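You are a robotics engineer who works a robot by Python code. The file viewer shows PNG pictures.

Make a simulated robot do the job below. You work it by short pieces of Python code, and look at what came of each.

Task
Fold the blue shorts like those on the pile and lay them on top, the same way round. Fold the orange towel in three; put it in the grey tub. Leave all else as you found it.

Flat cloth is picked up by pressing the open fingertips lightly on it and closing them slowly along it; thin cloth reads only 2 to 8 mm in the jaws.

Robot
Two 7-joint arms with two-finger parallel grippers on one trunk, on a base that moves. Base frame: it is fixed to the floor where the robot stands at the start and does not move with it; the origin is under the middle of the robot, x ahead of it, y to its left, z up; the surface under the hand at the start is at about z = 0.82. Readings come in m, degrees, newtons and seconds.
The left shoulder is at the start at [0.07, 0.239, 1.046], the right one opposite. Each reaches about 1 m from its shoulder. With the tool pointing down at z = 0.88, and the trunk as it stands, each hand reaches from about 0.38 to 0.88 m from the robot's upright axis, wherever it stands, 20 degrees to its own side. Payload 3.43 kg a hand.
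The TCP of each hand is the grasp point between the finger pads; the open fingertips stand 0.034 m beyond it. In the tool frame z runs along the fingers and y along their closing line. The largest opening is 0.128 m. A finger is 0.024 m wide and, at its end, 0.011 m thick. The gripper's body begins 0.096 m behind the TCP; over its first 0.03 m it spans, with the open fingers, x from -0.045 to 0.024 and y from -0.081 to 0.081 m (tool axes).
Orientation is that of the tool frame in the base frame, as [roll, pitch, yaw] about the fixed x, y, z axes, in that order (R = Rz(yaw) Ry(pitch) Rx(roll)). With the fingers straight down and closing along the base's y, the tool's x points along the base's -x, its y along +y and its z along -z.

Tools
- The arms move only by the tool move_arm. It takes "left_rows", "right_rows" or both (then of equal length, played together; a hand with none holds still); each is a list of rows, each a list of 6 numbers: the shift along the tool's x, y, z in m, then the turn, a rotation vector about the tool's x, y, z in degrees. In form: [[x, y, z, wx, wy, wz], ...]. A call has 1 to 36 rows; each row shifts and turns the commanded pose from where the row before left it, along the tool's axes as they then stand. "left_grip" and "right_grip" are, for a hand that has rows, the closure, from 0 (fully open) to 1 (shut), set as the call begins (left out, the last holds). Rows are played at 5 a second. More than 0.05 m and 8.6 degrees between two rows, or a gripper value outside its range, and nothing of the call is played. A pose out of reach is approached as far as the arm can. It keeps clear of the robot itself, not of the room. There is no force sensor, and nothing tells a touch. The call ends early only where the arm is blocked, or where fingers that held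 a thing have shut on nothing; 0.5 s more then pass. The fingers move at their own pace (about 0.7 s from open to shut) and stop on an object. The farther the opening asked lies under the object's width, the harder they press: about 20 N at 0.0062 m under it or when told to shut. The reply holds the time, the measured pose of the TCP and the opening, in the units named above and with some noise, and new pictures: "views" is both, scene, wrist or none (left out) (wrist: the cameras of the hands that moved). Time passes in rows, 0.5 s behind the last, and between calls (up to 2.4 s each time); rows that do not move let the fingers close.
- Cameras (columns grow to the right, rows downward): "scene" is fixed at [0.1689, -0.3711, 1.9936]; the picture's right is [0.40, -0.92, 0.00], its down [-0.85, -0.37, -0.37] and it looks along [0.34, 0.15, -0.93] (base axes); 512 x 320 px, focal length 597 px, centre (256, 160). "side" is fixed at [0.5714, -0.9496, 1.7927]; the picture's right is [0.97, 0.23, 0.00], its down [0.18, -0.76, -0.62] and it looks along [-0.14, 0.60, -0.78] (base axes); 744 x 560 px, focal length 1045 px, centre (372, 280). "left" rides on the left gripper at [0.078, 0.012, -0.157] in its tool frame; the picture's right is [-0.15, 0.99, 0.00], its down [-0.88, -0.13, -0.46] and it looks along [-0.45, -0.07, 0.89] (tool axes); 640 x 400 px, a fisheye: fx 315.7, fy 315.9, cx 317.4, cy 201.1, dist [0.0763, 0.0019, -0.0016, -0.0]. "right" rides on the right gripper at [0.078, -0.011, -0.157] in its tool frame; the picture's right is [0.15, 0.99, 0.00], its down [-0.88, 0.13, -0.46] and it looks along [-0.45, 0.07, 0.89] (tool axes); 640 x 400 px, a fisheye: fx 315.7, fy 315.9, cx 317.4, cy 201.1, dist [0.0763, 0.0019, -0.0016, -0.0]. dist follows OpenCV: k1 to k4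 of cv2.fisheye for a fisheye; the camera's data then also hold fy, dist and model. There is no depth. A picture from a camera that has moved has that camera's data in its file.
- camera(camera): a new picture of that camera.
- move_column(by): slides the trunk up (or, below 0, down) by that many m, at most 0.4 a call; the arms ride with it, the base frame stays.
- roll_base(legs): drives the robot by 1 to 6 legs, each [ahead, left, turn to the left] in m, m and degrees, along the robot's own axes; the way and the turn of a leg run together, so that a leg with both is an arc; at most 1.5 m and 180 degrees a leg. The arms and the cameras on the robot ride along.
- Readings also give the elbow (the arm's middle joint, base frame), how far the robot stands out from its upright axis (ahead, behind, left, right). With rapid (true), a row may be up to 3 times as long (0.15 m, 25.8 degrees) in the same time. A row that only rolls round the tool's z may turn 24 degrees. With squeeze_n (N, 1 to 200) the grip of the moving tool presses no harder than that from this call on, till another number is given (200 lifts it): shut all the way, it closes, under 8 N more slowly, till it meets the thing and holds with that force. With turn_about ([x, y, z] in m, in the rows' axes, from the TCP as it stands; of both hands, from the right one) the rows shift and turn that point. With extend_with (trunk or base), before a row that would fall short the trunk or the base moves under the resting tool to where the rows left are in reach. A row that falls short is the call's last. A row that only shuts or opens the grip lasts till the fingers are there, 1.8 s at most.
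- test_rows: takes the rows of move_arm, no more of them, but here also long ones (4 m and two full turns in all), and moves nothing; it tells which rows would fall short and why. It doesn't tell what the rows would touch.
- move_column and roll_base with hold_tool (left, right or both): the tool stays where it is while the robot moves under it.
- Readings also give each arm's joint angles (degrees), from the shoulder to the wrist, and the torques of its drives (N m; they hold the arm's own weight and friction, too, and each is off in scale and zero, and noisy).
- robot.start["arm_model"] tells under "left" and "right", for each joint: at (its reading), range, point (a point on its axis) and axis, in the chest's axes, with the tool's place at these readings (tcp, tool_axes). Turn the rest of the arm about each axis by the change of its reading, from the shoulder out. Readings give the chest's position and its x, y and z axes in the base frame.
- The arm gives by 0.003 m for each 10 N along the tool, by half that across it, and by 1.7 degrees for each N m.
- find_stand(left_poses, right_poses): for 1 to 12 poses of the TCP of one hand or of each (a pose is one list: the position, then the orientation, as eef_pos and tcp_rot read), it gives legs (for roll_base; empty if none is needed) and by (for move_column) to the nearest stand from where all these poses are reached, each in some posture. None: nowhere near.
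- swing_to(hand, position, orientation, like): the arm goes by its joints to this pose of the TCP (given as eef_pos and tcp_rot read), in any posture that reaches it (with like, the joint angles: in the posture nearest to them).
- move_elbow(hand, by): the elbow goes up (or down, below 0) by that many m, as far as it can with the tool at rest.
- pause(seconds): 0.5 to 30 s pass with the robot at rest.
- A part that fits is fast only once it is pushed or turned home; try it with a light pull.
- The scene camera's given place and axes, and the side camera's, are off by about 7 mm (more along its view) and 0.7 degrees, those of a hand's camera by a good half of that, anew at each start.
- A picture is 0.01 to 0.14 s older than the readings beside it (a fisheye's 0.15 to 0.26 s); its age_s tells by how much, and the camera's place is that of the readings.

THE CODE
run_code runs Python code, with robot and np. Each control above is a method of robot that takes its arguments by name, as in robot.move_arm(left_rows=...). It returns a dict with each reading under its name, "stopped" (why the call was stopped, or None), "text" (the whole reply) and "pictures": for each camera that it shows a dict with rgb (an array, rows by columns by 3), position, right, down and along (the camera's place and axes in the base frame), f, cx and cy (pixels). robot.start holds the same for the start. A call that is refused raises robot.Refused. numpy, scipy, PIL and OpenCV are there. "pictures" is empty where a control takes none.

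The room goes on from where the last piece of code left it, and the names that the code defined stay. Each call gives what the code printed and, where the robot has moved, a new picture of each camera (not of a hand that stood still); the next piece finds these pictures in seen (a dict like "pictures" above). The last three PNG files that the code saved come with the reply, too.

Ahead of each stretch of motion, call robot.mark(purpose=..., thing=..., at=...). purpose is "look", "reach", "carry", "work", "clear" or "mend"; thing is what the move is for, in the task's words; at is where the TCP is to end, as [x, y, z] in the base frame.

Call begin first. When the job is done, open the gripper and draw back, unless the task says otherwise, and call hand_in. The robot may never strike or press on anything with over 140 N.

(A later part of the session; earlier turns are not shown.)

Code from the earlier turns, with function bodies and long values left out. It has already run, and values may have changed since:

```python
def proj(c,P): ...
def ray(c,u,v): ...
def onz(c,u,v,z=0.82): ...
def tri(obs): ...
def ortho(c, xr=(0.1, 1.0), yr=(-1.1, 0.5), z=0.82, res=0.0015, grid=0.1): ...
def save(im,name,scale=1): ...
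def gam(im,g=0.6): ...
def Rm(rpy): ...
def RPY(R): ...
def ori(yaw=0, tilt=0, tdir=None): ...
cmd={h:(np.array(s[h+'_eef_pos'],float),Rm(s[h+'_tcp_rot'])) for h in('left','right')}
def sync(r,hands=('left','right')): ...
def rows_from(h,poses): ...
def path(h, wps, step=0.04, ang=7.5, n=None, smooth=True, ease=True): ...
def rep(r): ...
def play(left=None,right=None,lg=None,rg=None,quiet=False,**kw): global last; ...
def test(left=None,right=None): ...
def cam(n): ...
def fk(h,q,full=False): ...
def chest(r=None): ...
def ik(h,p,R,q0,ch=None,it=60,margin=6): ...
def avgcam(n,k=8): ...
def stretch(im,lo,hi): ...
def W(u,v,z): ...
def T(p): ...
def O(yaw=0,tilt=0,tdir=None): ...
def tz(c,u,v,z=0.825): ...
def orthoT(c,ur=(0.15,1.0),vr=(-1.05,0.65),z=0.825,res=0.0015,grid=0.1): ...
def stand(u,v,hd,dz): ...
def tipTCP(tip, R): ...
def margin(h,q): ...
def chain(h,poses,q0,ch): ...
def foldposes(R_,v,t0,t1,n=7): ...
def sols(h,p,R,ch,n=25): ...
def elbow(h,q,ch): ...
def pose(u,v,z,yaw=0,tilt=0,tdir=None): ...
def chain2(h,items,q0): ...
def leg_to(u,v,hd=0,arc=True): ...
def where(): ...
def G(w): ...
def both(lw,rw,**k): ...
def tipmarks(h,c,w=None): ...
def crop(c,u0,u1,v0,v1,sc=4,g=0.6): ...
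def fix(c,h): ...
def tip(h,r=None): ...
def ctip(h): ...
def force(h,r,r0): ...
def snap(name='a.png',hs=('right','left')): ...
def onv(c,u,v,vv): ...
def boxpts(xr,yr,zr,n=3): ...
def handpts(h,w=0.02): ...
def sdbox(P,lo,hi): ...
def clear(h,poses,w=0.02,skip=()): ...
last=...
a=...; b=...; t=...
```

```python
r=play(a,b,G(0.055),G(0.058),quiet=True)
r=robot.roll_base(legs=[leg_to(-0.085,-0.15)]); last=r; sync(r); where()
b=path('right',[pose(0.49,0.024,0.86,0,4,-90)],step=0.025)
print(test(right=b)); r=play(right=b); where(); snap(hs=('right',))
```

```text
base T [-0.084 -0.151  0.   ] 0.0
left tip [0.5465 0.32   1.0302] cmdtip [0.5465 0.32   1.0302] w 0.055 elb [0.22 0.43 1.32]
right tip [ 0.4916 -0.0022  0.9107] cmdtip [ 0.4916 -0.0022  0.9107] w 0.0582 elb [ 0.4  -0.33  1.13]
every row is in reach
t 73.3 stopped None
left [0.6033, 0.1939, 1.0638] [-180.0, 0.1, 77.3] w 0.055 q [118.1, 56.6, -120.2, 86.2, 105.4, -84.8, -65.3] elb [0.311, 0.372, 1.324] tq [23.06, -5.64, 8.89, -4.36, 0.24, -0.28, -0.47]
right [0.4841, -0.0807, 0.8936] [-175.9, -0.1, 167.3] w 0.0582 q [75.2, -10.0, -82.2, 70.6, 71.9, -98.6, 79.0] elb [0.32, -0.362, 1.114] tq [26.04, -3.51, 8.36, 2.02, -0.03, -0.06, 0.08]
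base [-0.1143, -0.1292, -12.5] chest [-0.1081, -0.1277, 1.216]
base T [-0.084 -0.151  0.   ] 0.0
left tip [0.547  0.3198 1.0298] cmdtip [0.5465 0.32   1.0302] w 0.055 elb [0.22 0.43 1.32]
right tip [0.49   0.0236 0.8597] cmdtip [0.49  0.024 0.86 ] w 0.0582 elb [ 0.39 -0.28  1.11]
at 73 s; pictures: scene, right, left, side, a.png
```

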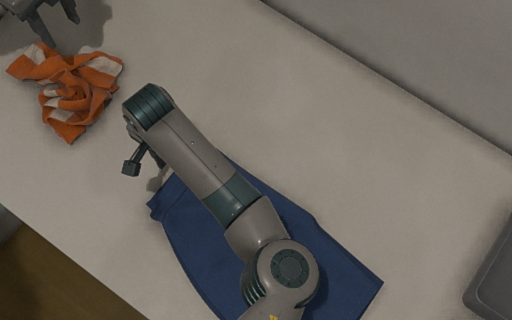

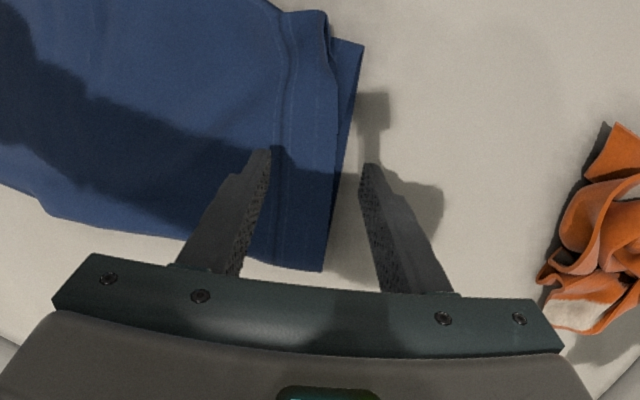

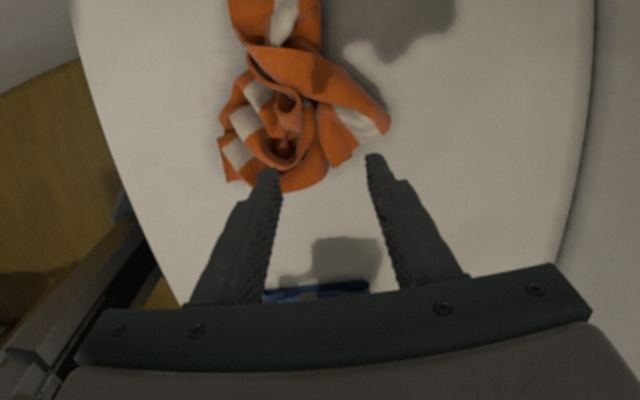

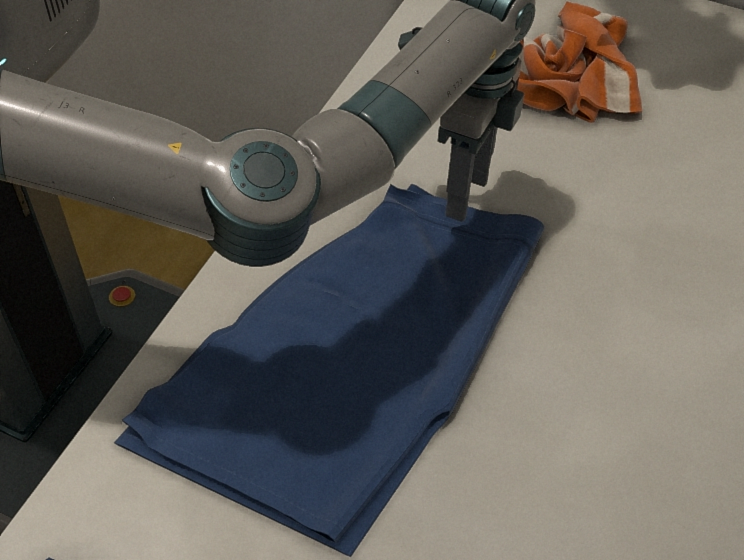

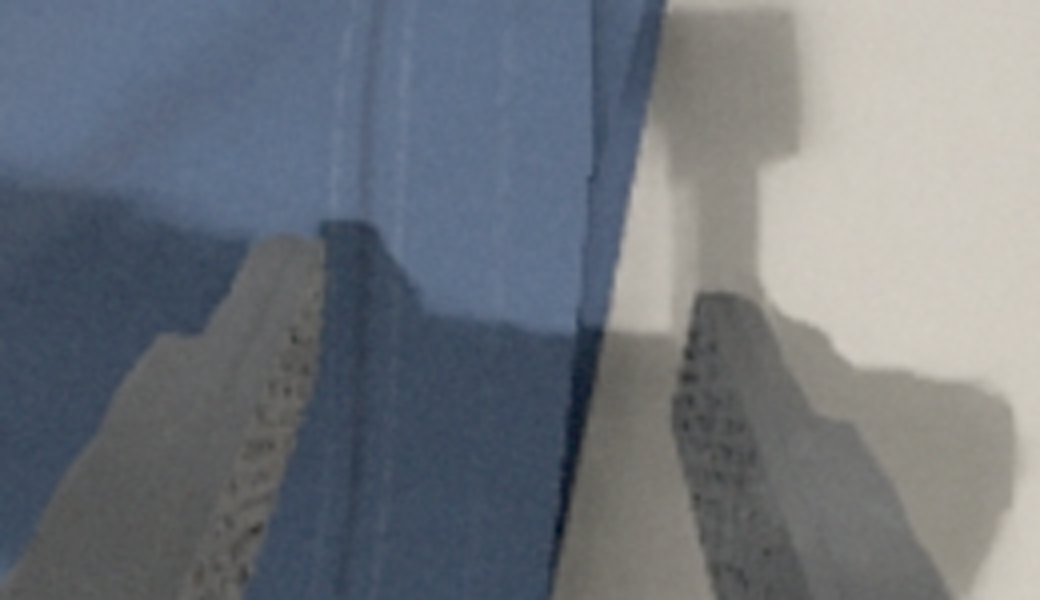

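```python
c=fix(seen['right'],'right'); print(tz(c,341,165,0.823),tz(c,335,165,0.832))
robot.mark(purpose='work',thing='blue shorts: pinch the waistband',at=pose(0.49,0.0,0.822,0,5,-90)[0].tolist())
r0=play(right=path('right',[pose(0.49,0.021,0.835,0,4,-90)],step=0.012),quiet=True)
for z in(0.826,0.822):
    r=play(right=[pose(0.49,0.021,z,0,4,-90)],quiet=True); print(z,tip('right').round(4),force('right',r,r0))
snap(hs=('right',))
```

```text
[0.4942 0.0425 0.823 ] [0.4918 0.0375 0.832 ]
0.826 [0.4904 0.0214 0.826 ] [ 0.1 -0.9 -0.1]
0.822 [0.4901 0.0213 0.8235] [-1.2 -0.5  4. ]
at 76 s; pictures: scene, right, side, a.png
```

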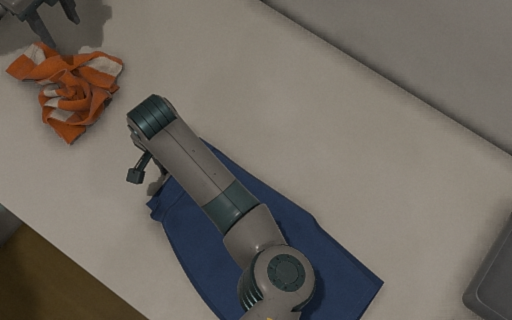

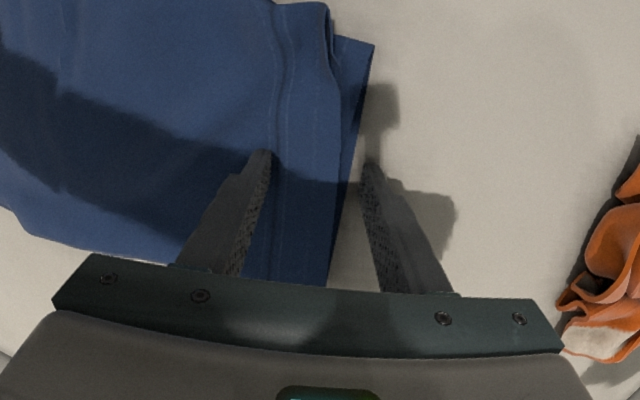

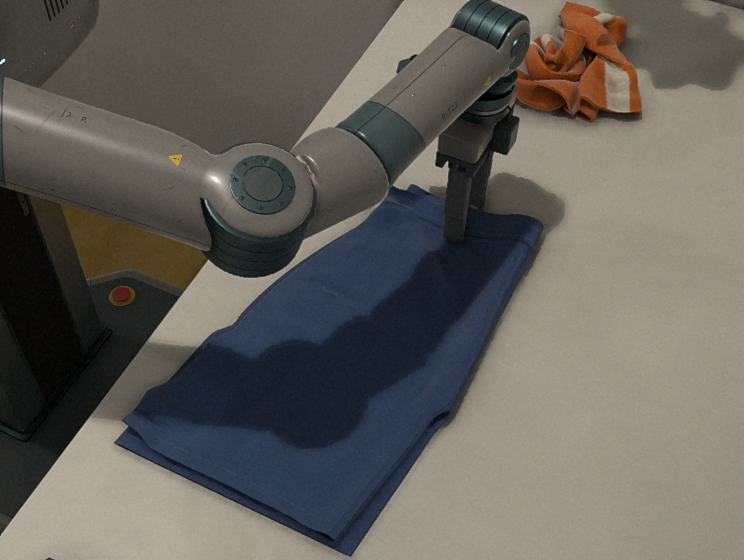

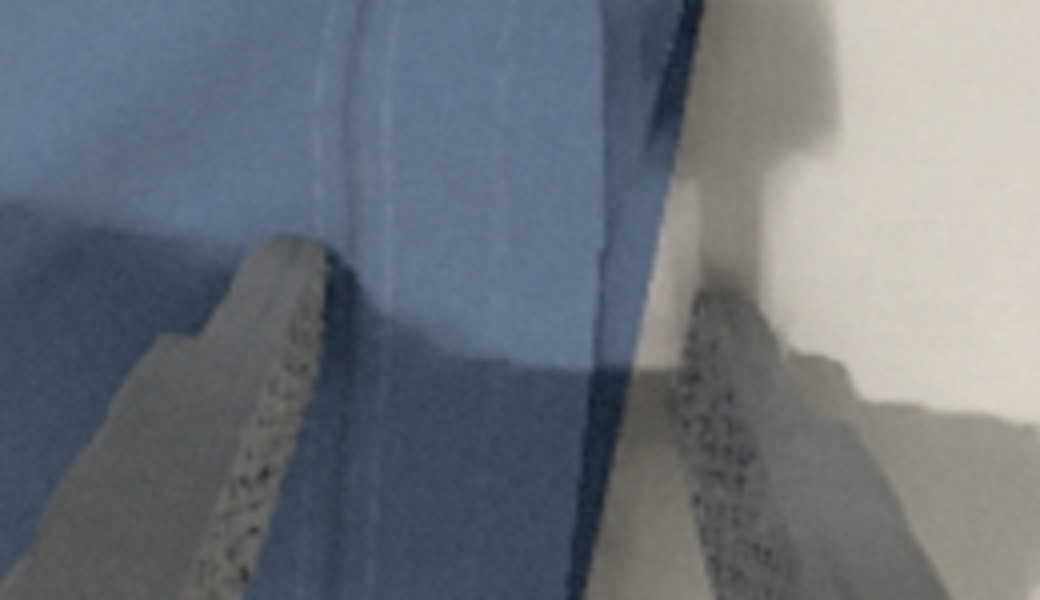

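```python
for w,tl in((0.046,4.5),(0.034,5.5),(0.023,7),(0.0,8)):
    d=(0.058-max(w,0.014))/2*0.9
    z=0.8205+(max(w,0.014)/2+0.011)*np.sin(np.radians(tl))-0.0022
    r=play(right=[pose(0.49,0.021-d,z,0,tl,-90)],rg=G(w),quiet=True)
    print(w,r['right_grip_width'],tip('right').round(4),force('right',r,r0))
    if w==0.023: im1=crop(cam('right'),190,450,60,240)
save(np.vstack([im1,crop(cam('right'),190,450,60,240)]),'a.png')
```

```text
0.046 0.046 [0.4903 0.0172 0.8236] [0.8 1.8 6.7]
0.034 0.0323 [0.4902 0.0111 0.8239] [-0.1  1.4  6.3]
0.023 0.0227 [0.4904 0.0066 0.824 ] [-0.3  2.4  6.2]
0.0 0.0082 [0.4904 0.0026 0.8246] [-1.3  0.9  9. ]
at 80 s; pictures: scene, right, side, a.png
```

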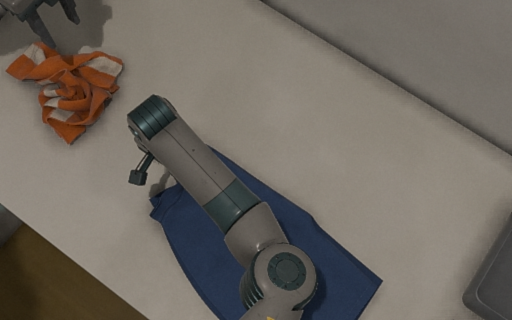

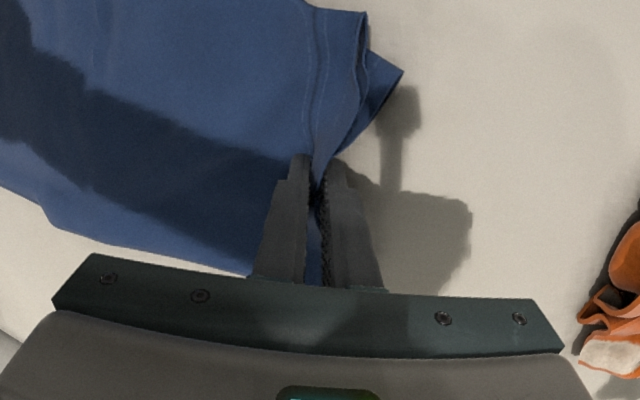

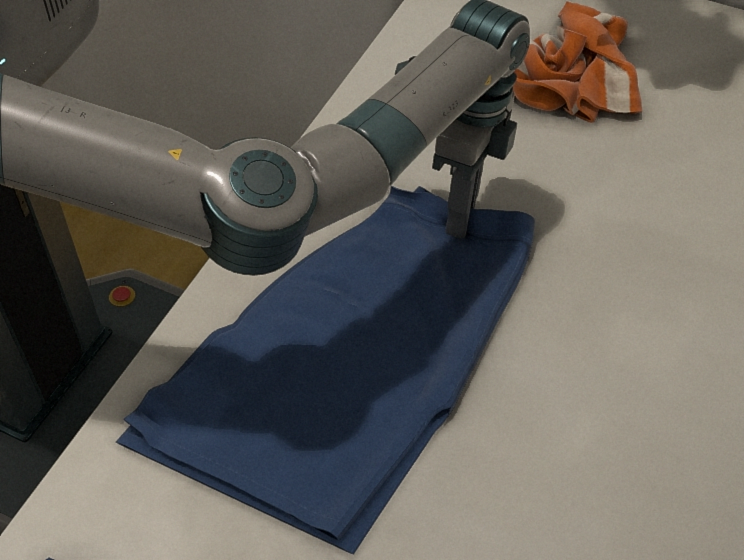

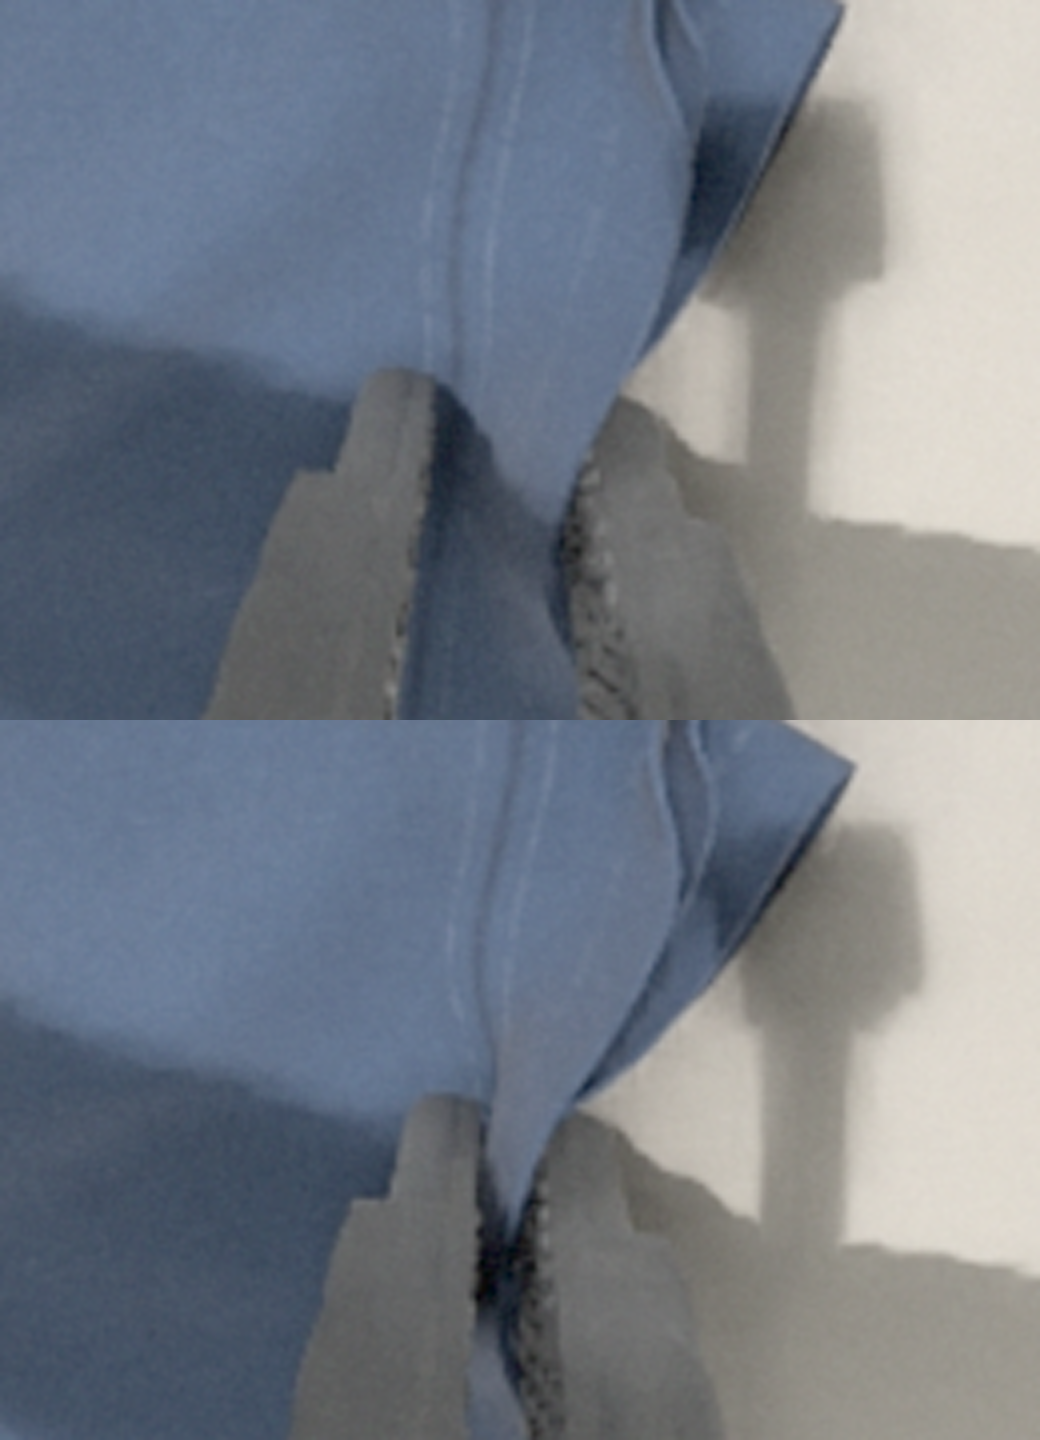

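```python
robot.mark(purpose='work',thing='blue shorts: fold the waist over the legs',at=pose(0.49,-0.43,0.86,0,55,90)[0].tolist())
b=path('right',[pose(0.49,-0.012,0.86,0,8,-90),pose(0.49,-0.06,0.92,0,6,-90),pose(0.49,-0.12,0.975,0,0)],step=0.02)
print(test(right=b)); r=play(right=b); where()
```

```text
every row is in reach
t 82.4 stopped None
left [0.6034, 0.194, 1.0638] [-180.0, 0.1, 77.3] w 0.055 q [118.2, 56.6, -120.2, 86.1, 105.4, -84.9, -65.4] elb [0.311, 0.373, 1.323] tq [22.37, -5.09, 8.97, -4.64, 0.29, -0.2, -0.44]
right [0.4527, -0.2233, 1.0094] [-180.0, -0.2, 167.5] w 0.0065 q [86.4, 12.0, -80.1, 95.4, 87.3, -99.3, 82.9] elb [0.305, -0.526, 1.195] tq [26.25, 0.42, 10.82, -0.08, 0.1, 0.04, -0.07]
base [-0.1143, -0.1292, -12.5] chest [-0.1083, -0.1287, 1.2151]
base T [-0.084 -0.151  0.   ] 0.0
left tip [0.5471 0.3199 1.0298] cmdtip [0.5465 0.32   1.0302] w 0.055 elb [0.22 0.43 1.32]
right tip [ 0.4902 -0.12    0.9754] cmdtip [ 0.49  -0.12   0.975] w 0.0065 elb [ 0.41 -0.45  1.2 ]
at 83 s; pictures: scene, right, side
```

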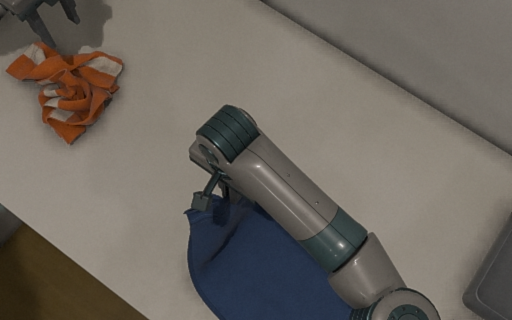

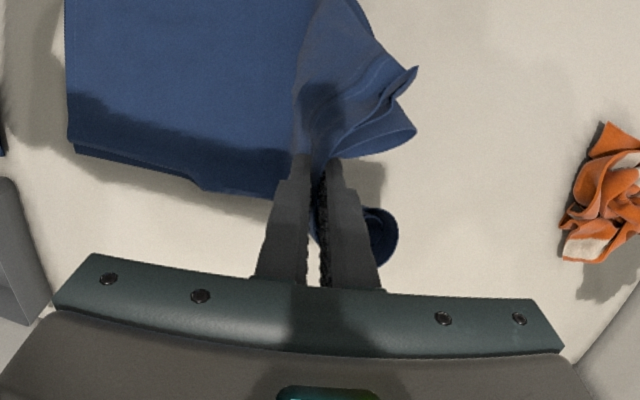

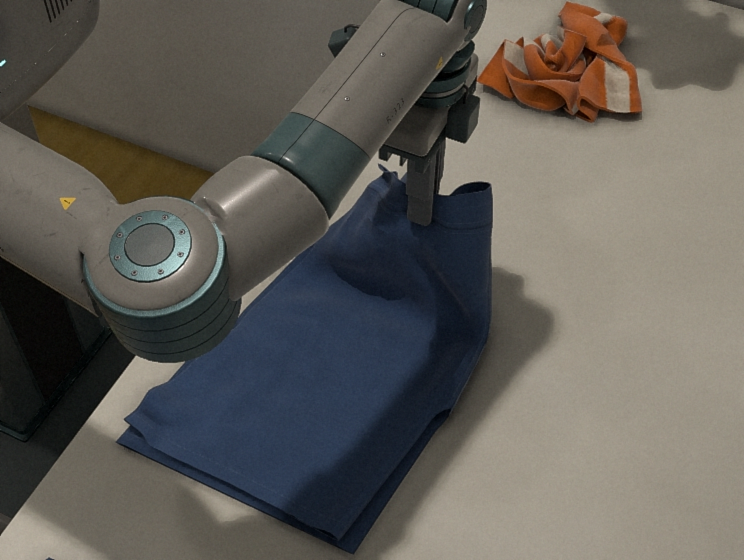

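```python
b=path('right',[pose(0.49,-0.175,1.02,0,12,90),pose(0.49,-0.225,1.04,0,28,90),pose(0.49,-0.28,1.005,0,42,90),pose(0.49,-0.315,0.97,0,50,90)],step=0.02,ang=5)
print(test(right=b),clear('right',b)); r=play(right=b); where()
```

```text
every row is in reach {}
t 86.8 stopped None
left [0.6032, 0.1933, 1.0639] [-180.0, 0.1, 77.3] w 0.055 q [118.0, 56.6, -120.2, 86.0, 105.4, -84.7, -65.6] elb [0.311, 0.372, 1.324] tq [23.06, -5.46, 8.15, -3.94, 0.27, -0.25, -0.4]
right [0.4046, -0.44, 0.9912] [129.9, 0.0, 167.4] w 0.0067 q [55.9, 54.6, -52.9, 105.4, 110.6, -68.2, 39.4] elb [0.059, -0.755, 1.082] tq [20.18, 8.76, 9.59, 2.33, 0.7, 0.77, 0.09]
base [-0.1143, -0.1292, -12.5] chest [-0.1092, -0.1301, 1.2161]
base T [-0.084 -0.151  0.   ] 0.0
left tip [0.5471 0.3192 1.0299] cmdtip [0.5465 0.32   1.0302] w 0.055 elb [0.22 0.43 1.32]
right tip [ 0.4903 -0.3159  0.9694] cmdtip [ 0.49  -0.315  0.97 ] w 0.0067 elb [ 0.22 -0.72  1.08]
at 87 s; pictures: scene, right, side
```

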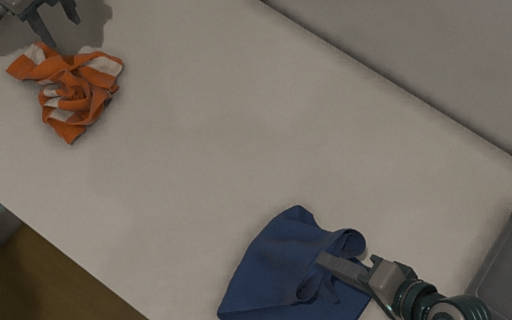

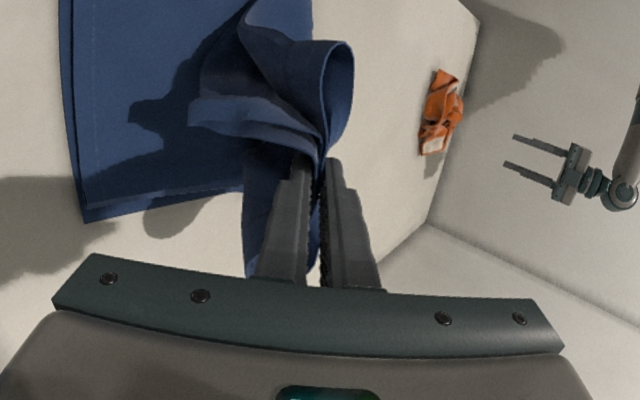

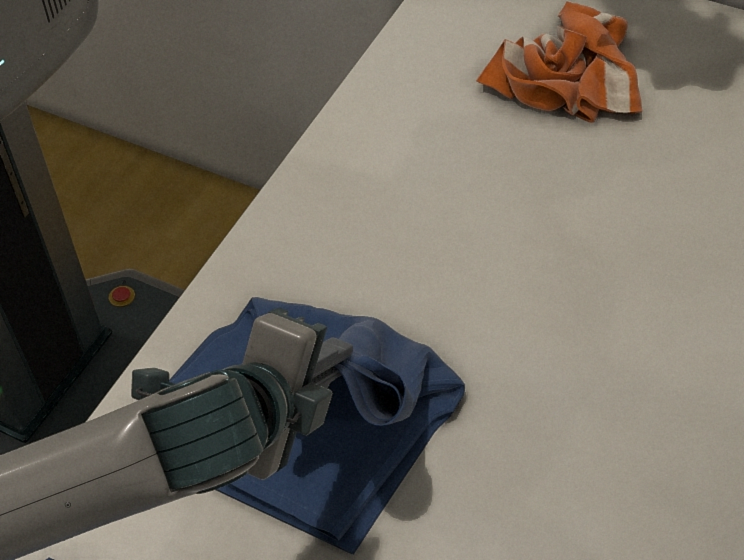

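```python
save(crop(avgcam('side',3),140,520,260,560,3,0.5),'a.png')
save(crop(avgcam('scene',3),190,420,180,320,5,0.5),'b.png')
save(crop(avgcam('right',3),40,400,0,290,3,0.5),'c.png')
c=seen['side']; print([tz(c,*p,0.835) for p in[(251,298),(340,313),(430,346),(465,385)]])
```

```text
[array([ 0.3201, -0.2048,  0.835 ]), array([ 0.4222, -0.1795,  0.835 ]), array([ 0.5331, -0.1768,  0.835 ]), array([ 0.588 , -0.2073,  0.835 ])]
at 88 s; pictures: a.png, b.png, c.png
```

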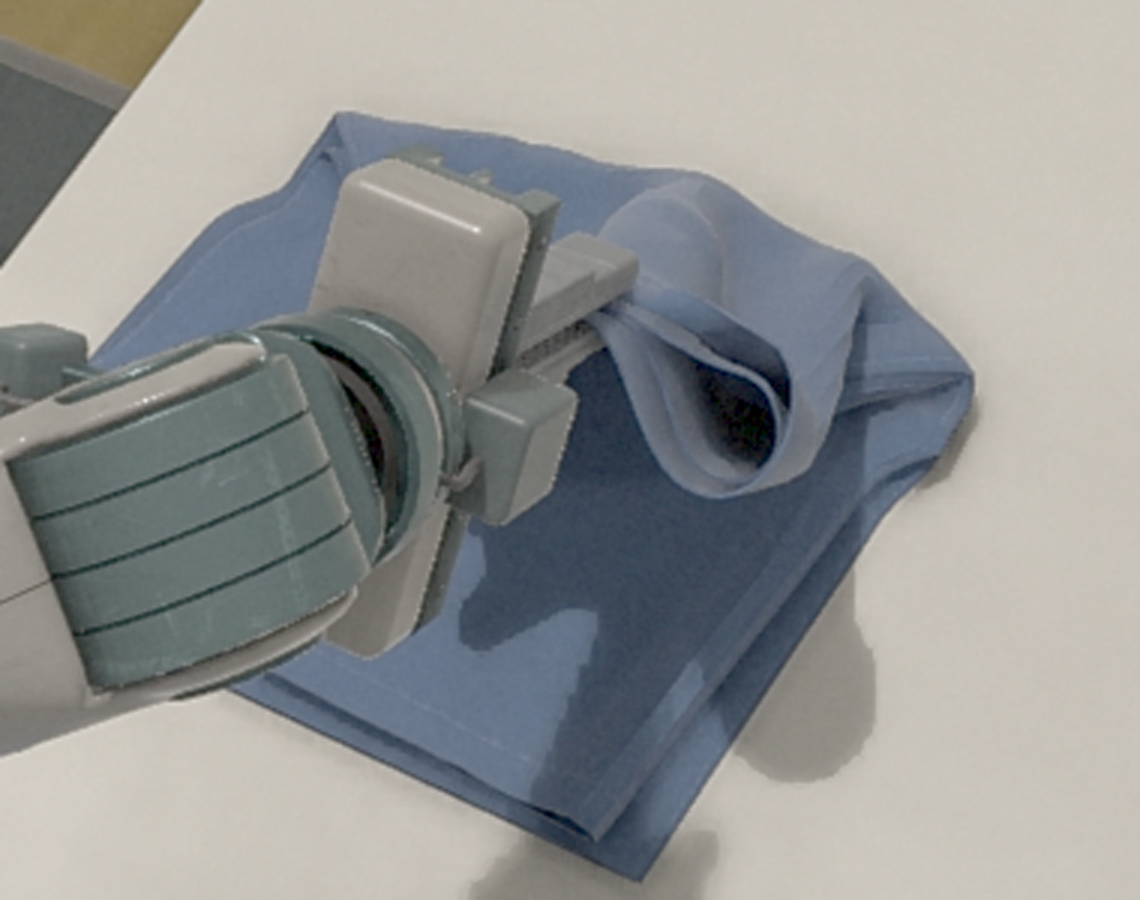

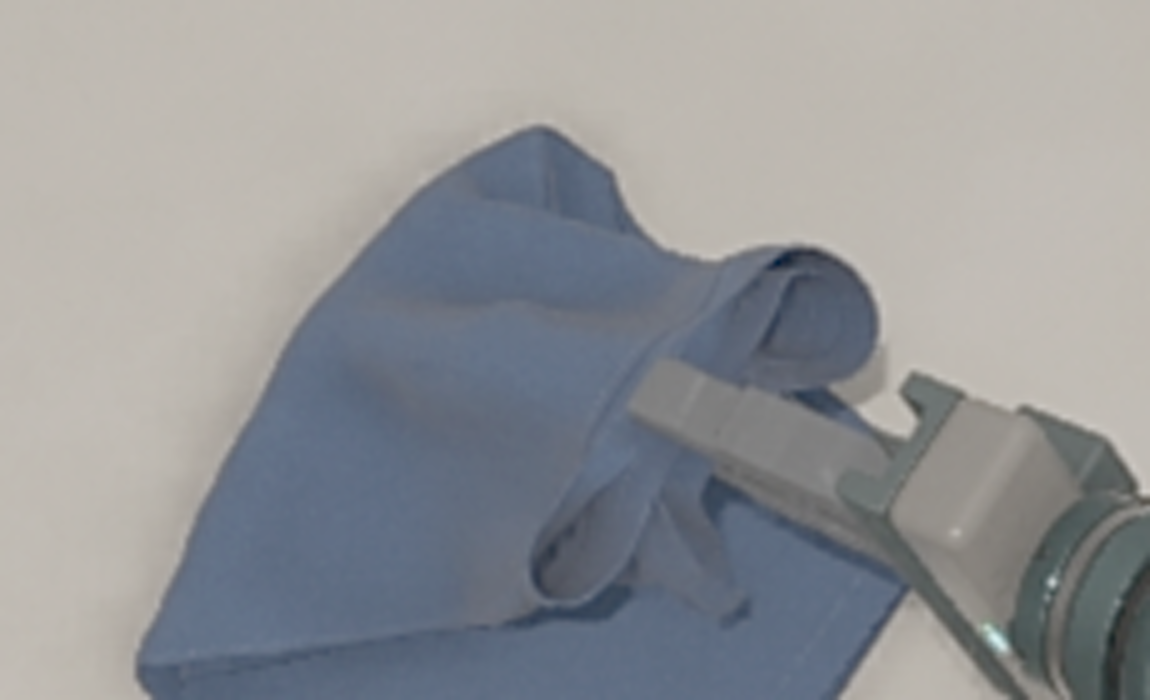

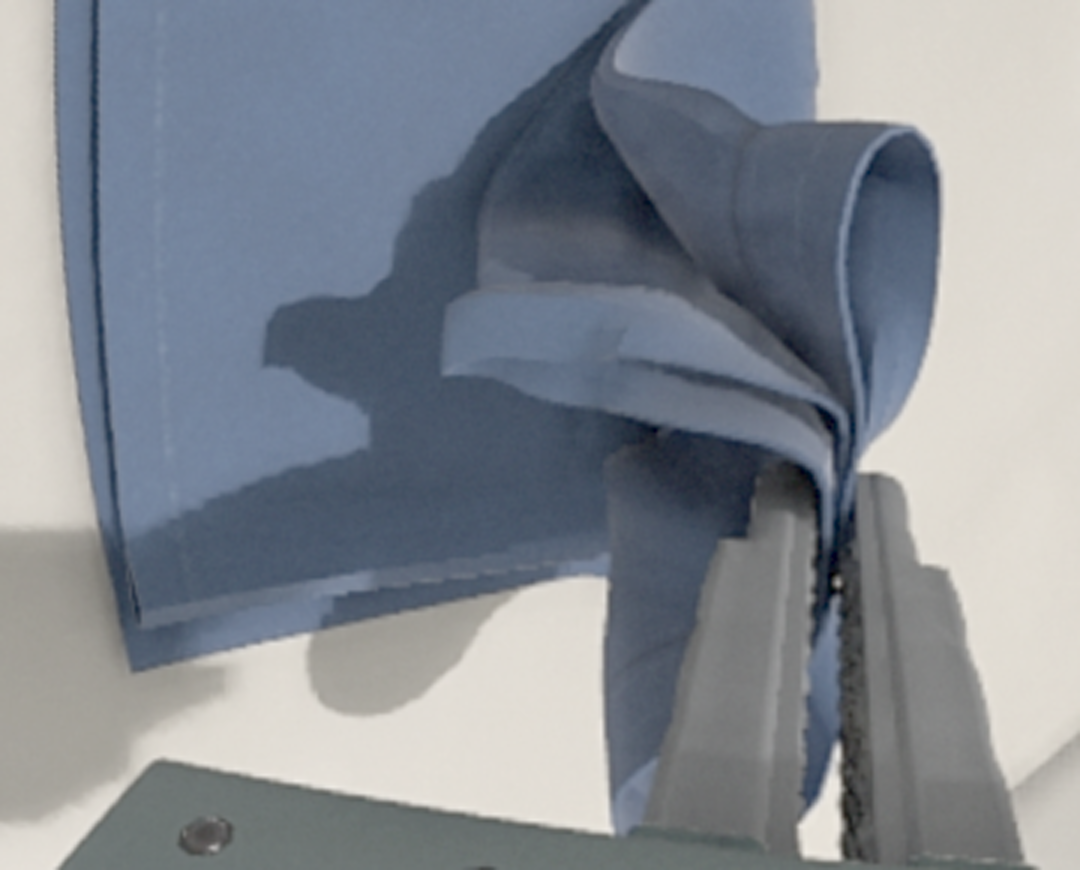

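```python
b=path('right',[pose(0.49,-0.365,0.94,0,52,90),pose(0.49,-0.41,0.905,0,54,90)],step=0.015,ang=5)
print(test(right=b),clear('right',b)); r=play(right=b); where()
save(crop(cam('side'),140,520,260,560,3,0.5),'a.png')
save(crop(cam('scene'),190,420,180,320,5,0.5),'b.png')
```

```text
every row is in reach {}
t 89.6 stopped None
left [0.603, 0.1931, 1.0641] [-180.0, 0.1, 77.3] w 0.055 q [118.0, 56.6, -120.2, 85.9, 105.4, -84.7, -65.6] elb [0.311, 0.372, 1.324] tq [22.93, -6.1, 8.66, -4.17, 0.22, -0.22, -0.5]
right [0.384, -0.5334, 0.9249] [126.1, -0.1, 167.6] w 0.0067 q [45.2, 59.7, -48.5, 94.0, 119.6, -70.7, 17.7] elb [0.005, -0.767, 1.065] tq [17.44, 14.54, 10.83, 2.56, 0.96, 0.36, -0.01]
base [-0.1143, -0.1292, -12.5] chest [-0.1095, -0.1304, 1.2161]
base T [-0.084 -0.151  0.   ] 0.0
left tip [0.5469 0.319  1.0301] cmdtip [0.5465 0.32   1.0302] w 0.055 elb [0.22 0.43 1.32]
right tip [ 0.4903 -0.4102  0.9049] cmdtip [ 0.49  -0.41   0.905] w 0.0067 elb [ 0.17 -0.75  1.06]
at 90 s; pictures: scene, right, side, a.png, b.png
```

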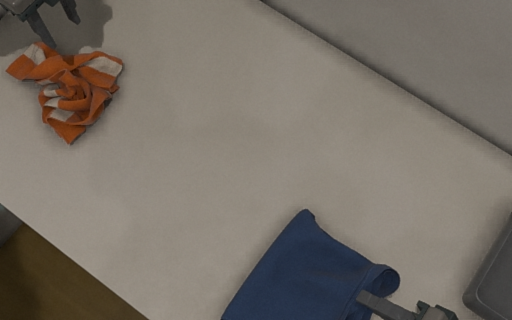

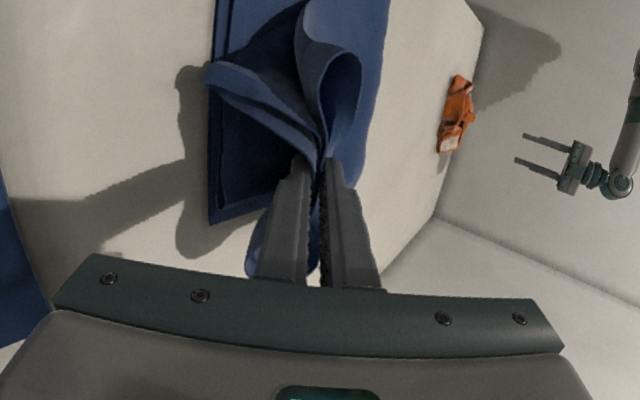

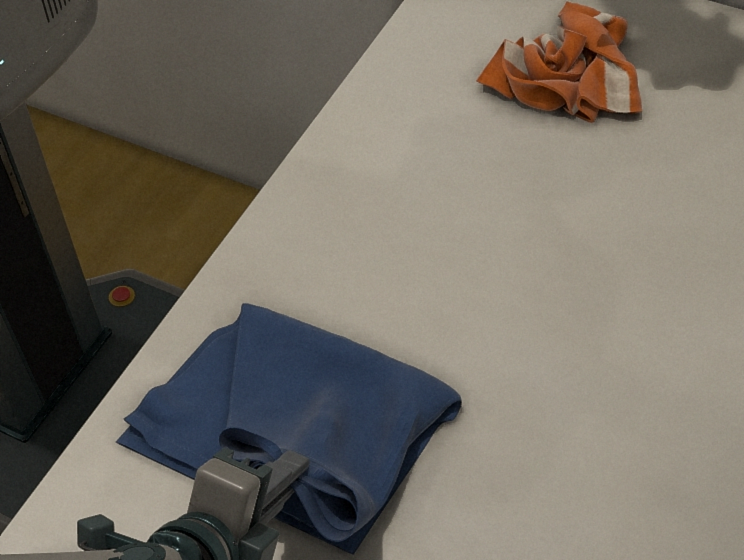

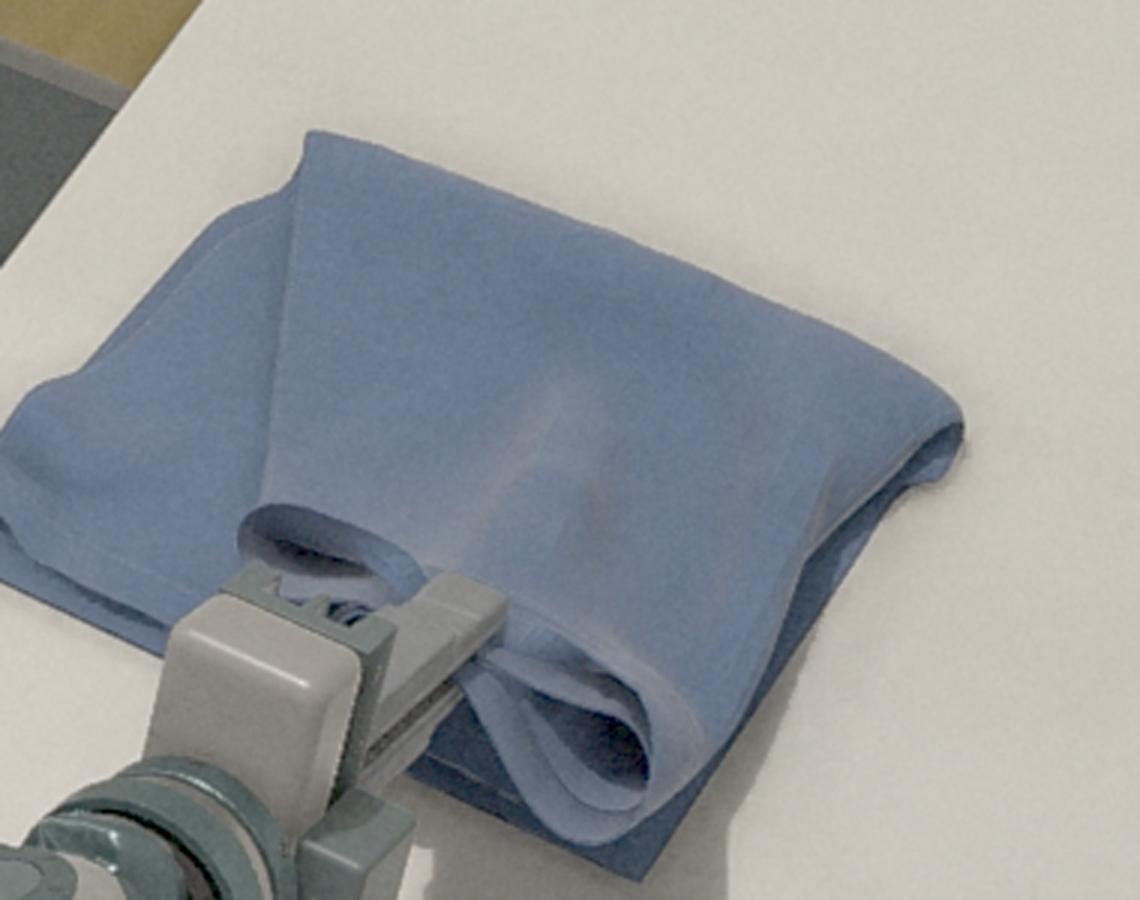

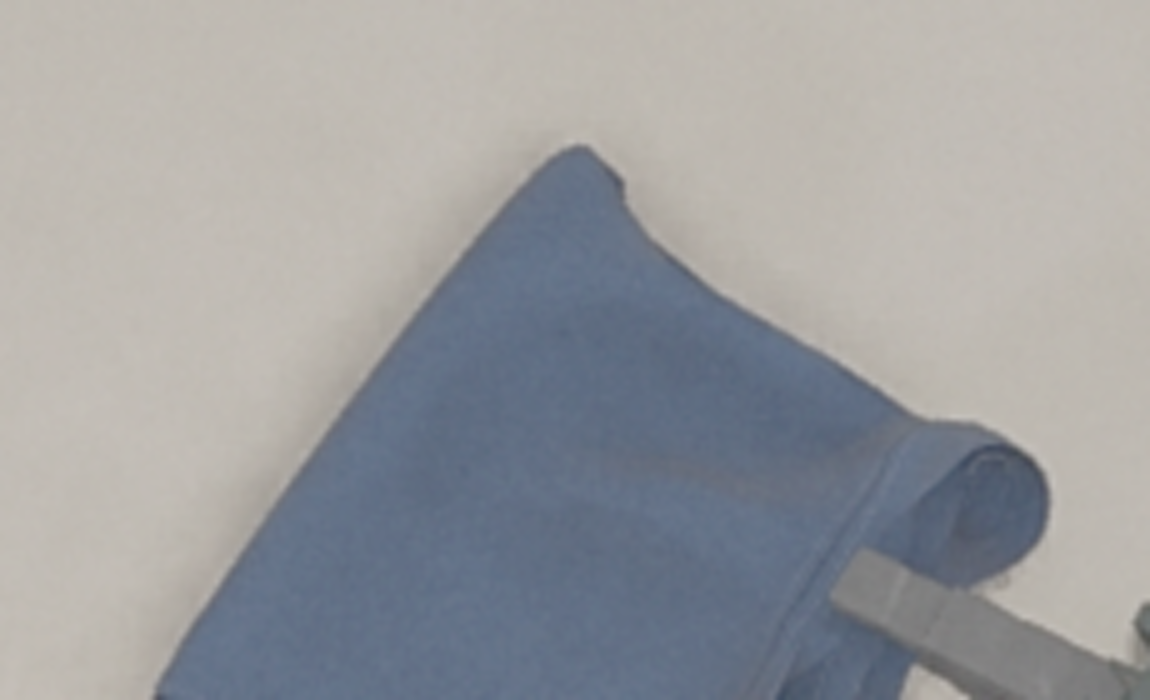

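```python
c=seen['side']; print([tz(c,*p,0.835) for p in[(244,304),(340,334),(420,369),(461,398)]])
b=path('right',[pose(0.497,-0.428,0.878,0,54,90),pose(0.497,-0.44,0.852,0,52,90)],step=0.012,ang=5)
print(test(right=b),clear('right',b)); r=play(right=b); where()
c=cam('side')
save(crop(c,100,520,260,560,3,0.5),'a.png')
save(crop(cam('scene'),190,440,180,320,4,0.5),'b.png')
```

```text
[array([ 0.3172, -0.2158,  0.835 ]), array([ 0.4355, -0.2057,  0.835 ]), array([ 0.5356, -0.2096,  0.835 ]), array([ 0.5904, -0.2244,  0.835 ])]
every row is in reach {('finger', 'table'): (0.025, 5), ('wrist', 'tub'): (0.039, 5)}
t 91.5 stopped None
left [0.6031, 0.1932, 1.064] [-180.0, 0.1, 77.3] w 0.055 q [117.9, 56.6, -120.2, 86.0, 105.4, -84.6, -65.6] elb [0.311, 0.372, 1.324] tq [22.56, -5.18, 9.1, -4.41, 0.28, -0.25, -0.37]
right [0.3842, -0.5633, 0.8723] [128.1, 0.1, 167.7] w 0.0067 q [43.2, 58.7, -50.3, 86.9, 118.8, -71.5, 9.9] elb [0.004, -0.762, 1.053] tq [17.26, 14.88, 10.32, 3.32, 0.81, 0.27, 0.04]
base [-0.1143, -0.1292, -12.5] chest [-0.1094, -0.1303, 1.2168]
base T [-0.084 -0.151  0.   ] 0.0
left tip [0.547  0.3191 1.03  ] cmdtip [0.5465 0.32   1.0302] w 0.055 elb [0.22 0.43 1.32]
right tip [ 0.497  -0.44    0.8513] cmdtip [ 0.497 -0.44   0.852] w 0.0067 elb [ 0.17 -0.74  1.05]
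at 92 s; pictures: scene, right, side, a.png, b.png
```

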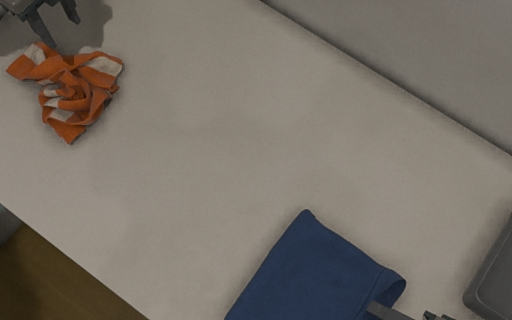

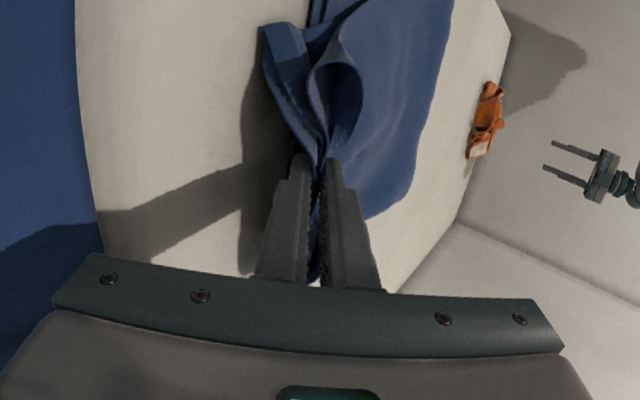

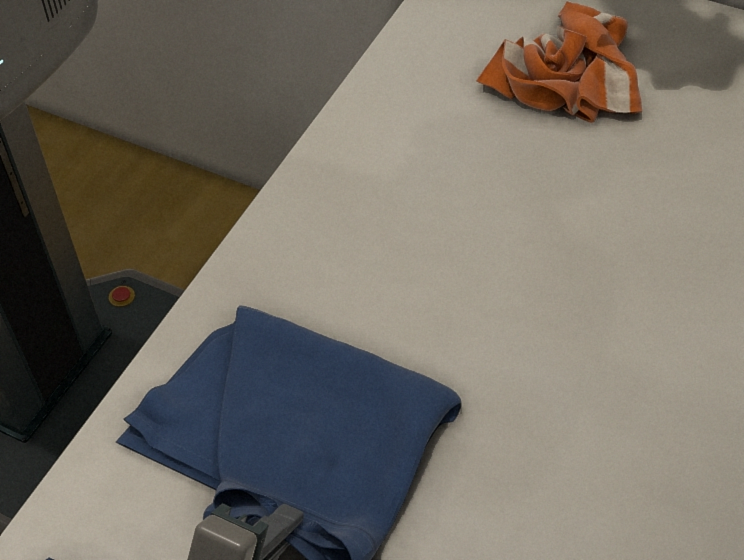

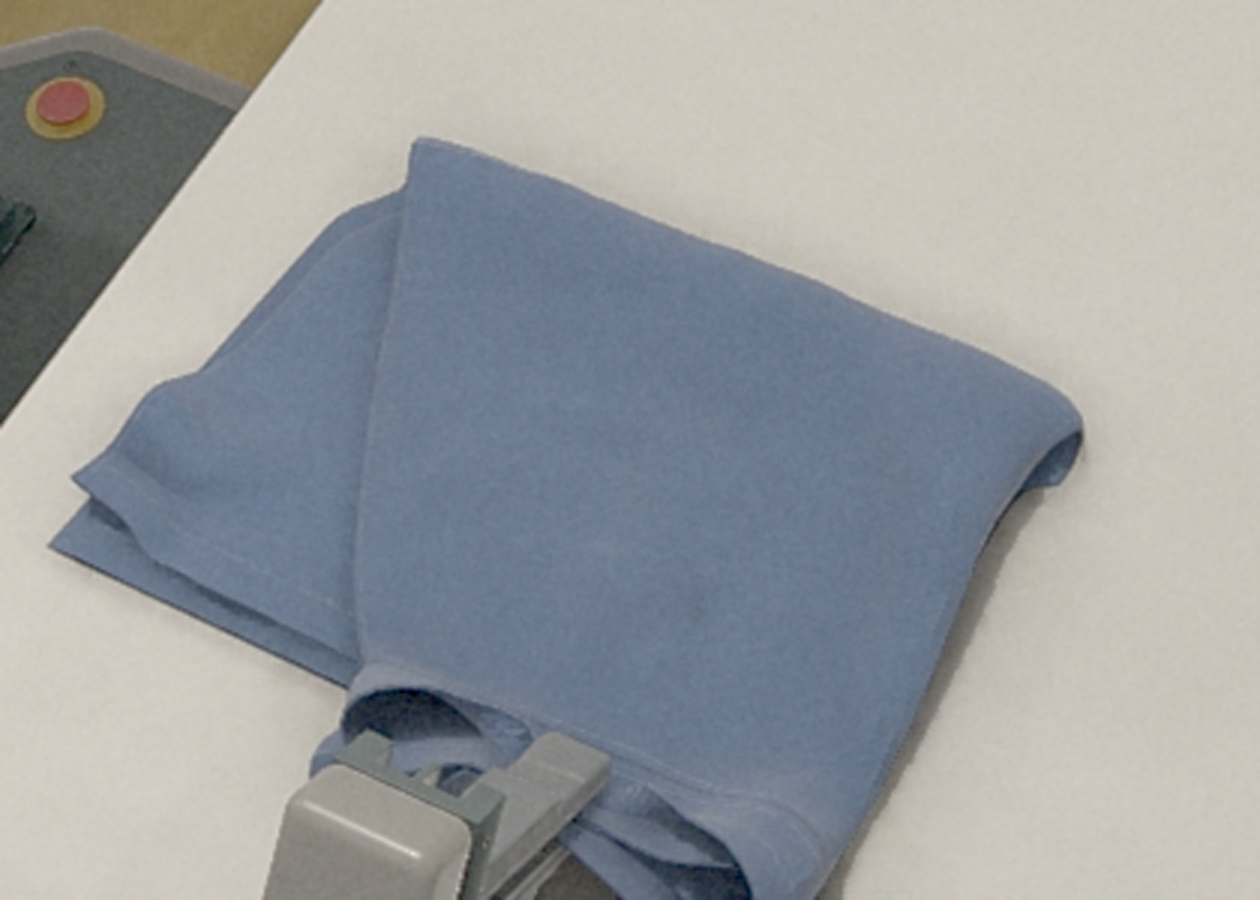

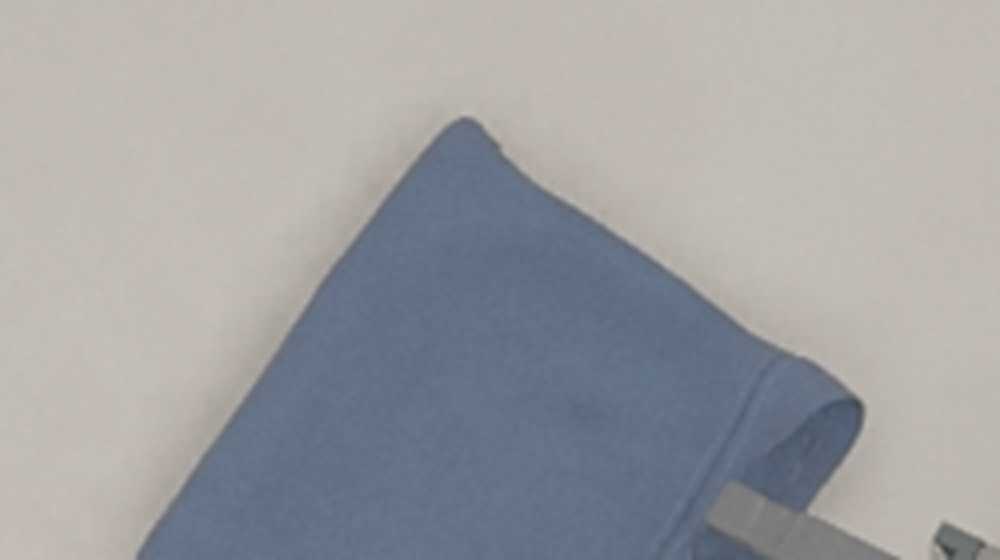

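```python
r=play(right=[pose(0.496,-0.447,0.85,0,52,90)],quiet=True)
robot.mark(purpose='clear',thing='blue shorts',at=pose(0.47,-0.49,0.98,0,15,90)[0].tolist())
b=[cmd['right']]+path('right',[pose(0.496,-0.475,0.865,0,50,90),pose(0.49,-0.505,0.90,0,42,90),pose(0.45,-0.46,0.98,0,15,90)],step=0.02,ang=6)
print(test(right=b),clear('right',b)); r=play(right=b,rg=G(0.032)); where()
c=cam('side')
save(crop(c,100,520,260,560,3,0.5),'a.png')
```

```text
every row is in reach {('wrist', 'tub'): (0.039, 0), ('finger', 'table'): (0.023, 0)}
t 95.3 stopped None
left [0.6031, 0.1931, 1.0641] [-180.0, 0.1, 77.3] w 0.055 q [117.9, 56.6, -120.2, 86.0, 105.4, -84.7, -65.6] elb [0.311, 0.372, 1.324] tq [22.76, -4.76, 8.19, -3.82, 0.23, -0.29, -0.31]
right [0.3381, -0.5559, 1.0125] [165.1, -0.1, 167.3] w 0.0317 q [67.1, 60.6, -55.2, 113.4, 95.1, -96.1, 50.9] elb [0.042, -0.778, 1.143] tq [18.34, 7.14, 9.44, 1.47, 0.19, 0.1, 0.01]
base [-0.1143, -0.1292, -12.5] chest [-0.1095, -0.1302, 1.2168]
base T [-0.084 -0.151  0.   ] 0.0
left tip [0.547  0.319  1.0301] cmdtip [0.5465 0.32   1.0302] w 0.055 elb [0.22 0.43 1.32]
right tip [ 0.4504 -0.4608  0.9796] cmdtip [ 0.45 -0.46  0.98] w 0.0317 elb [ 0.21 -0.75  1.14]
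at 95 s; pictures: scene, right, side, a.png
```

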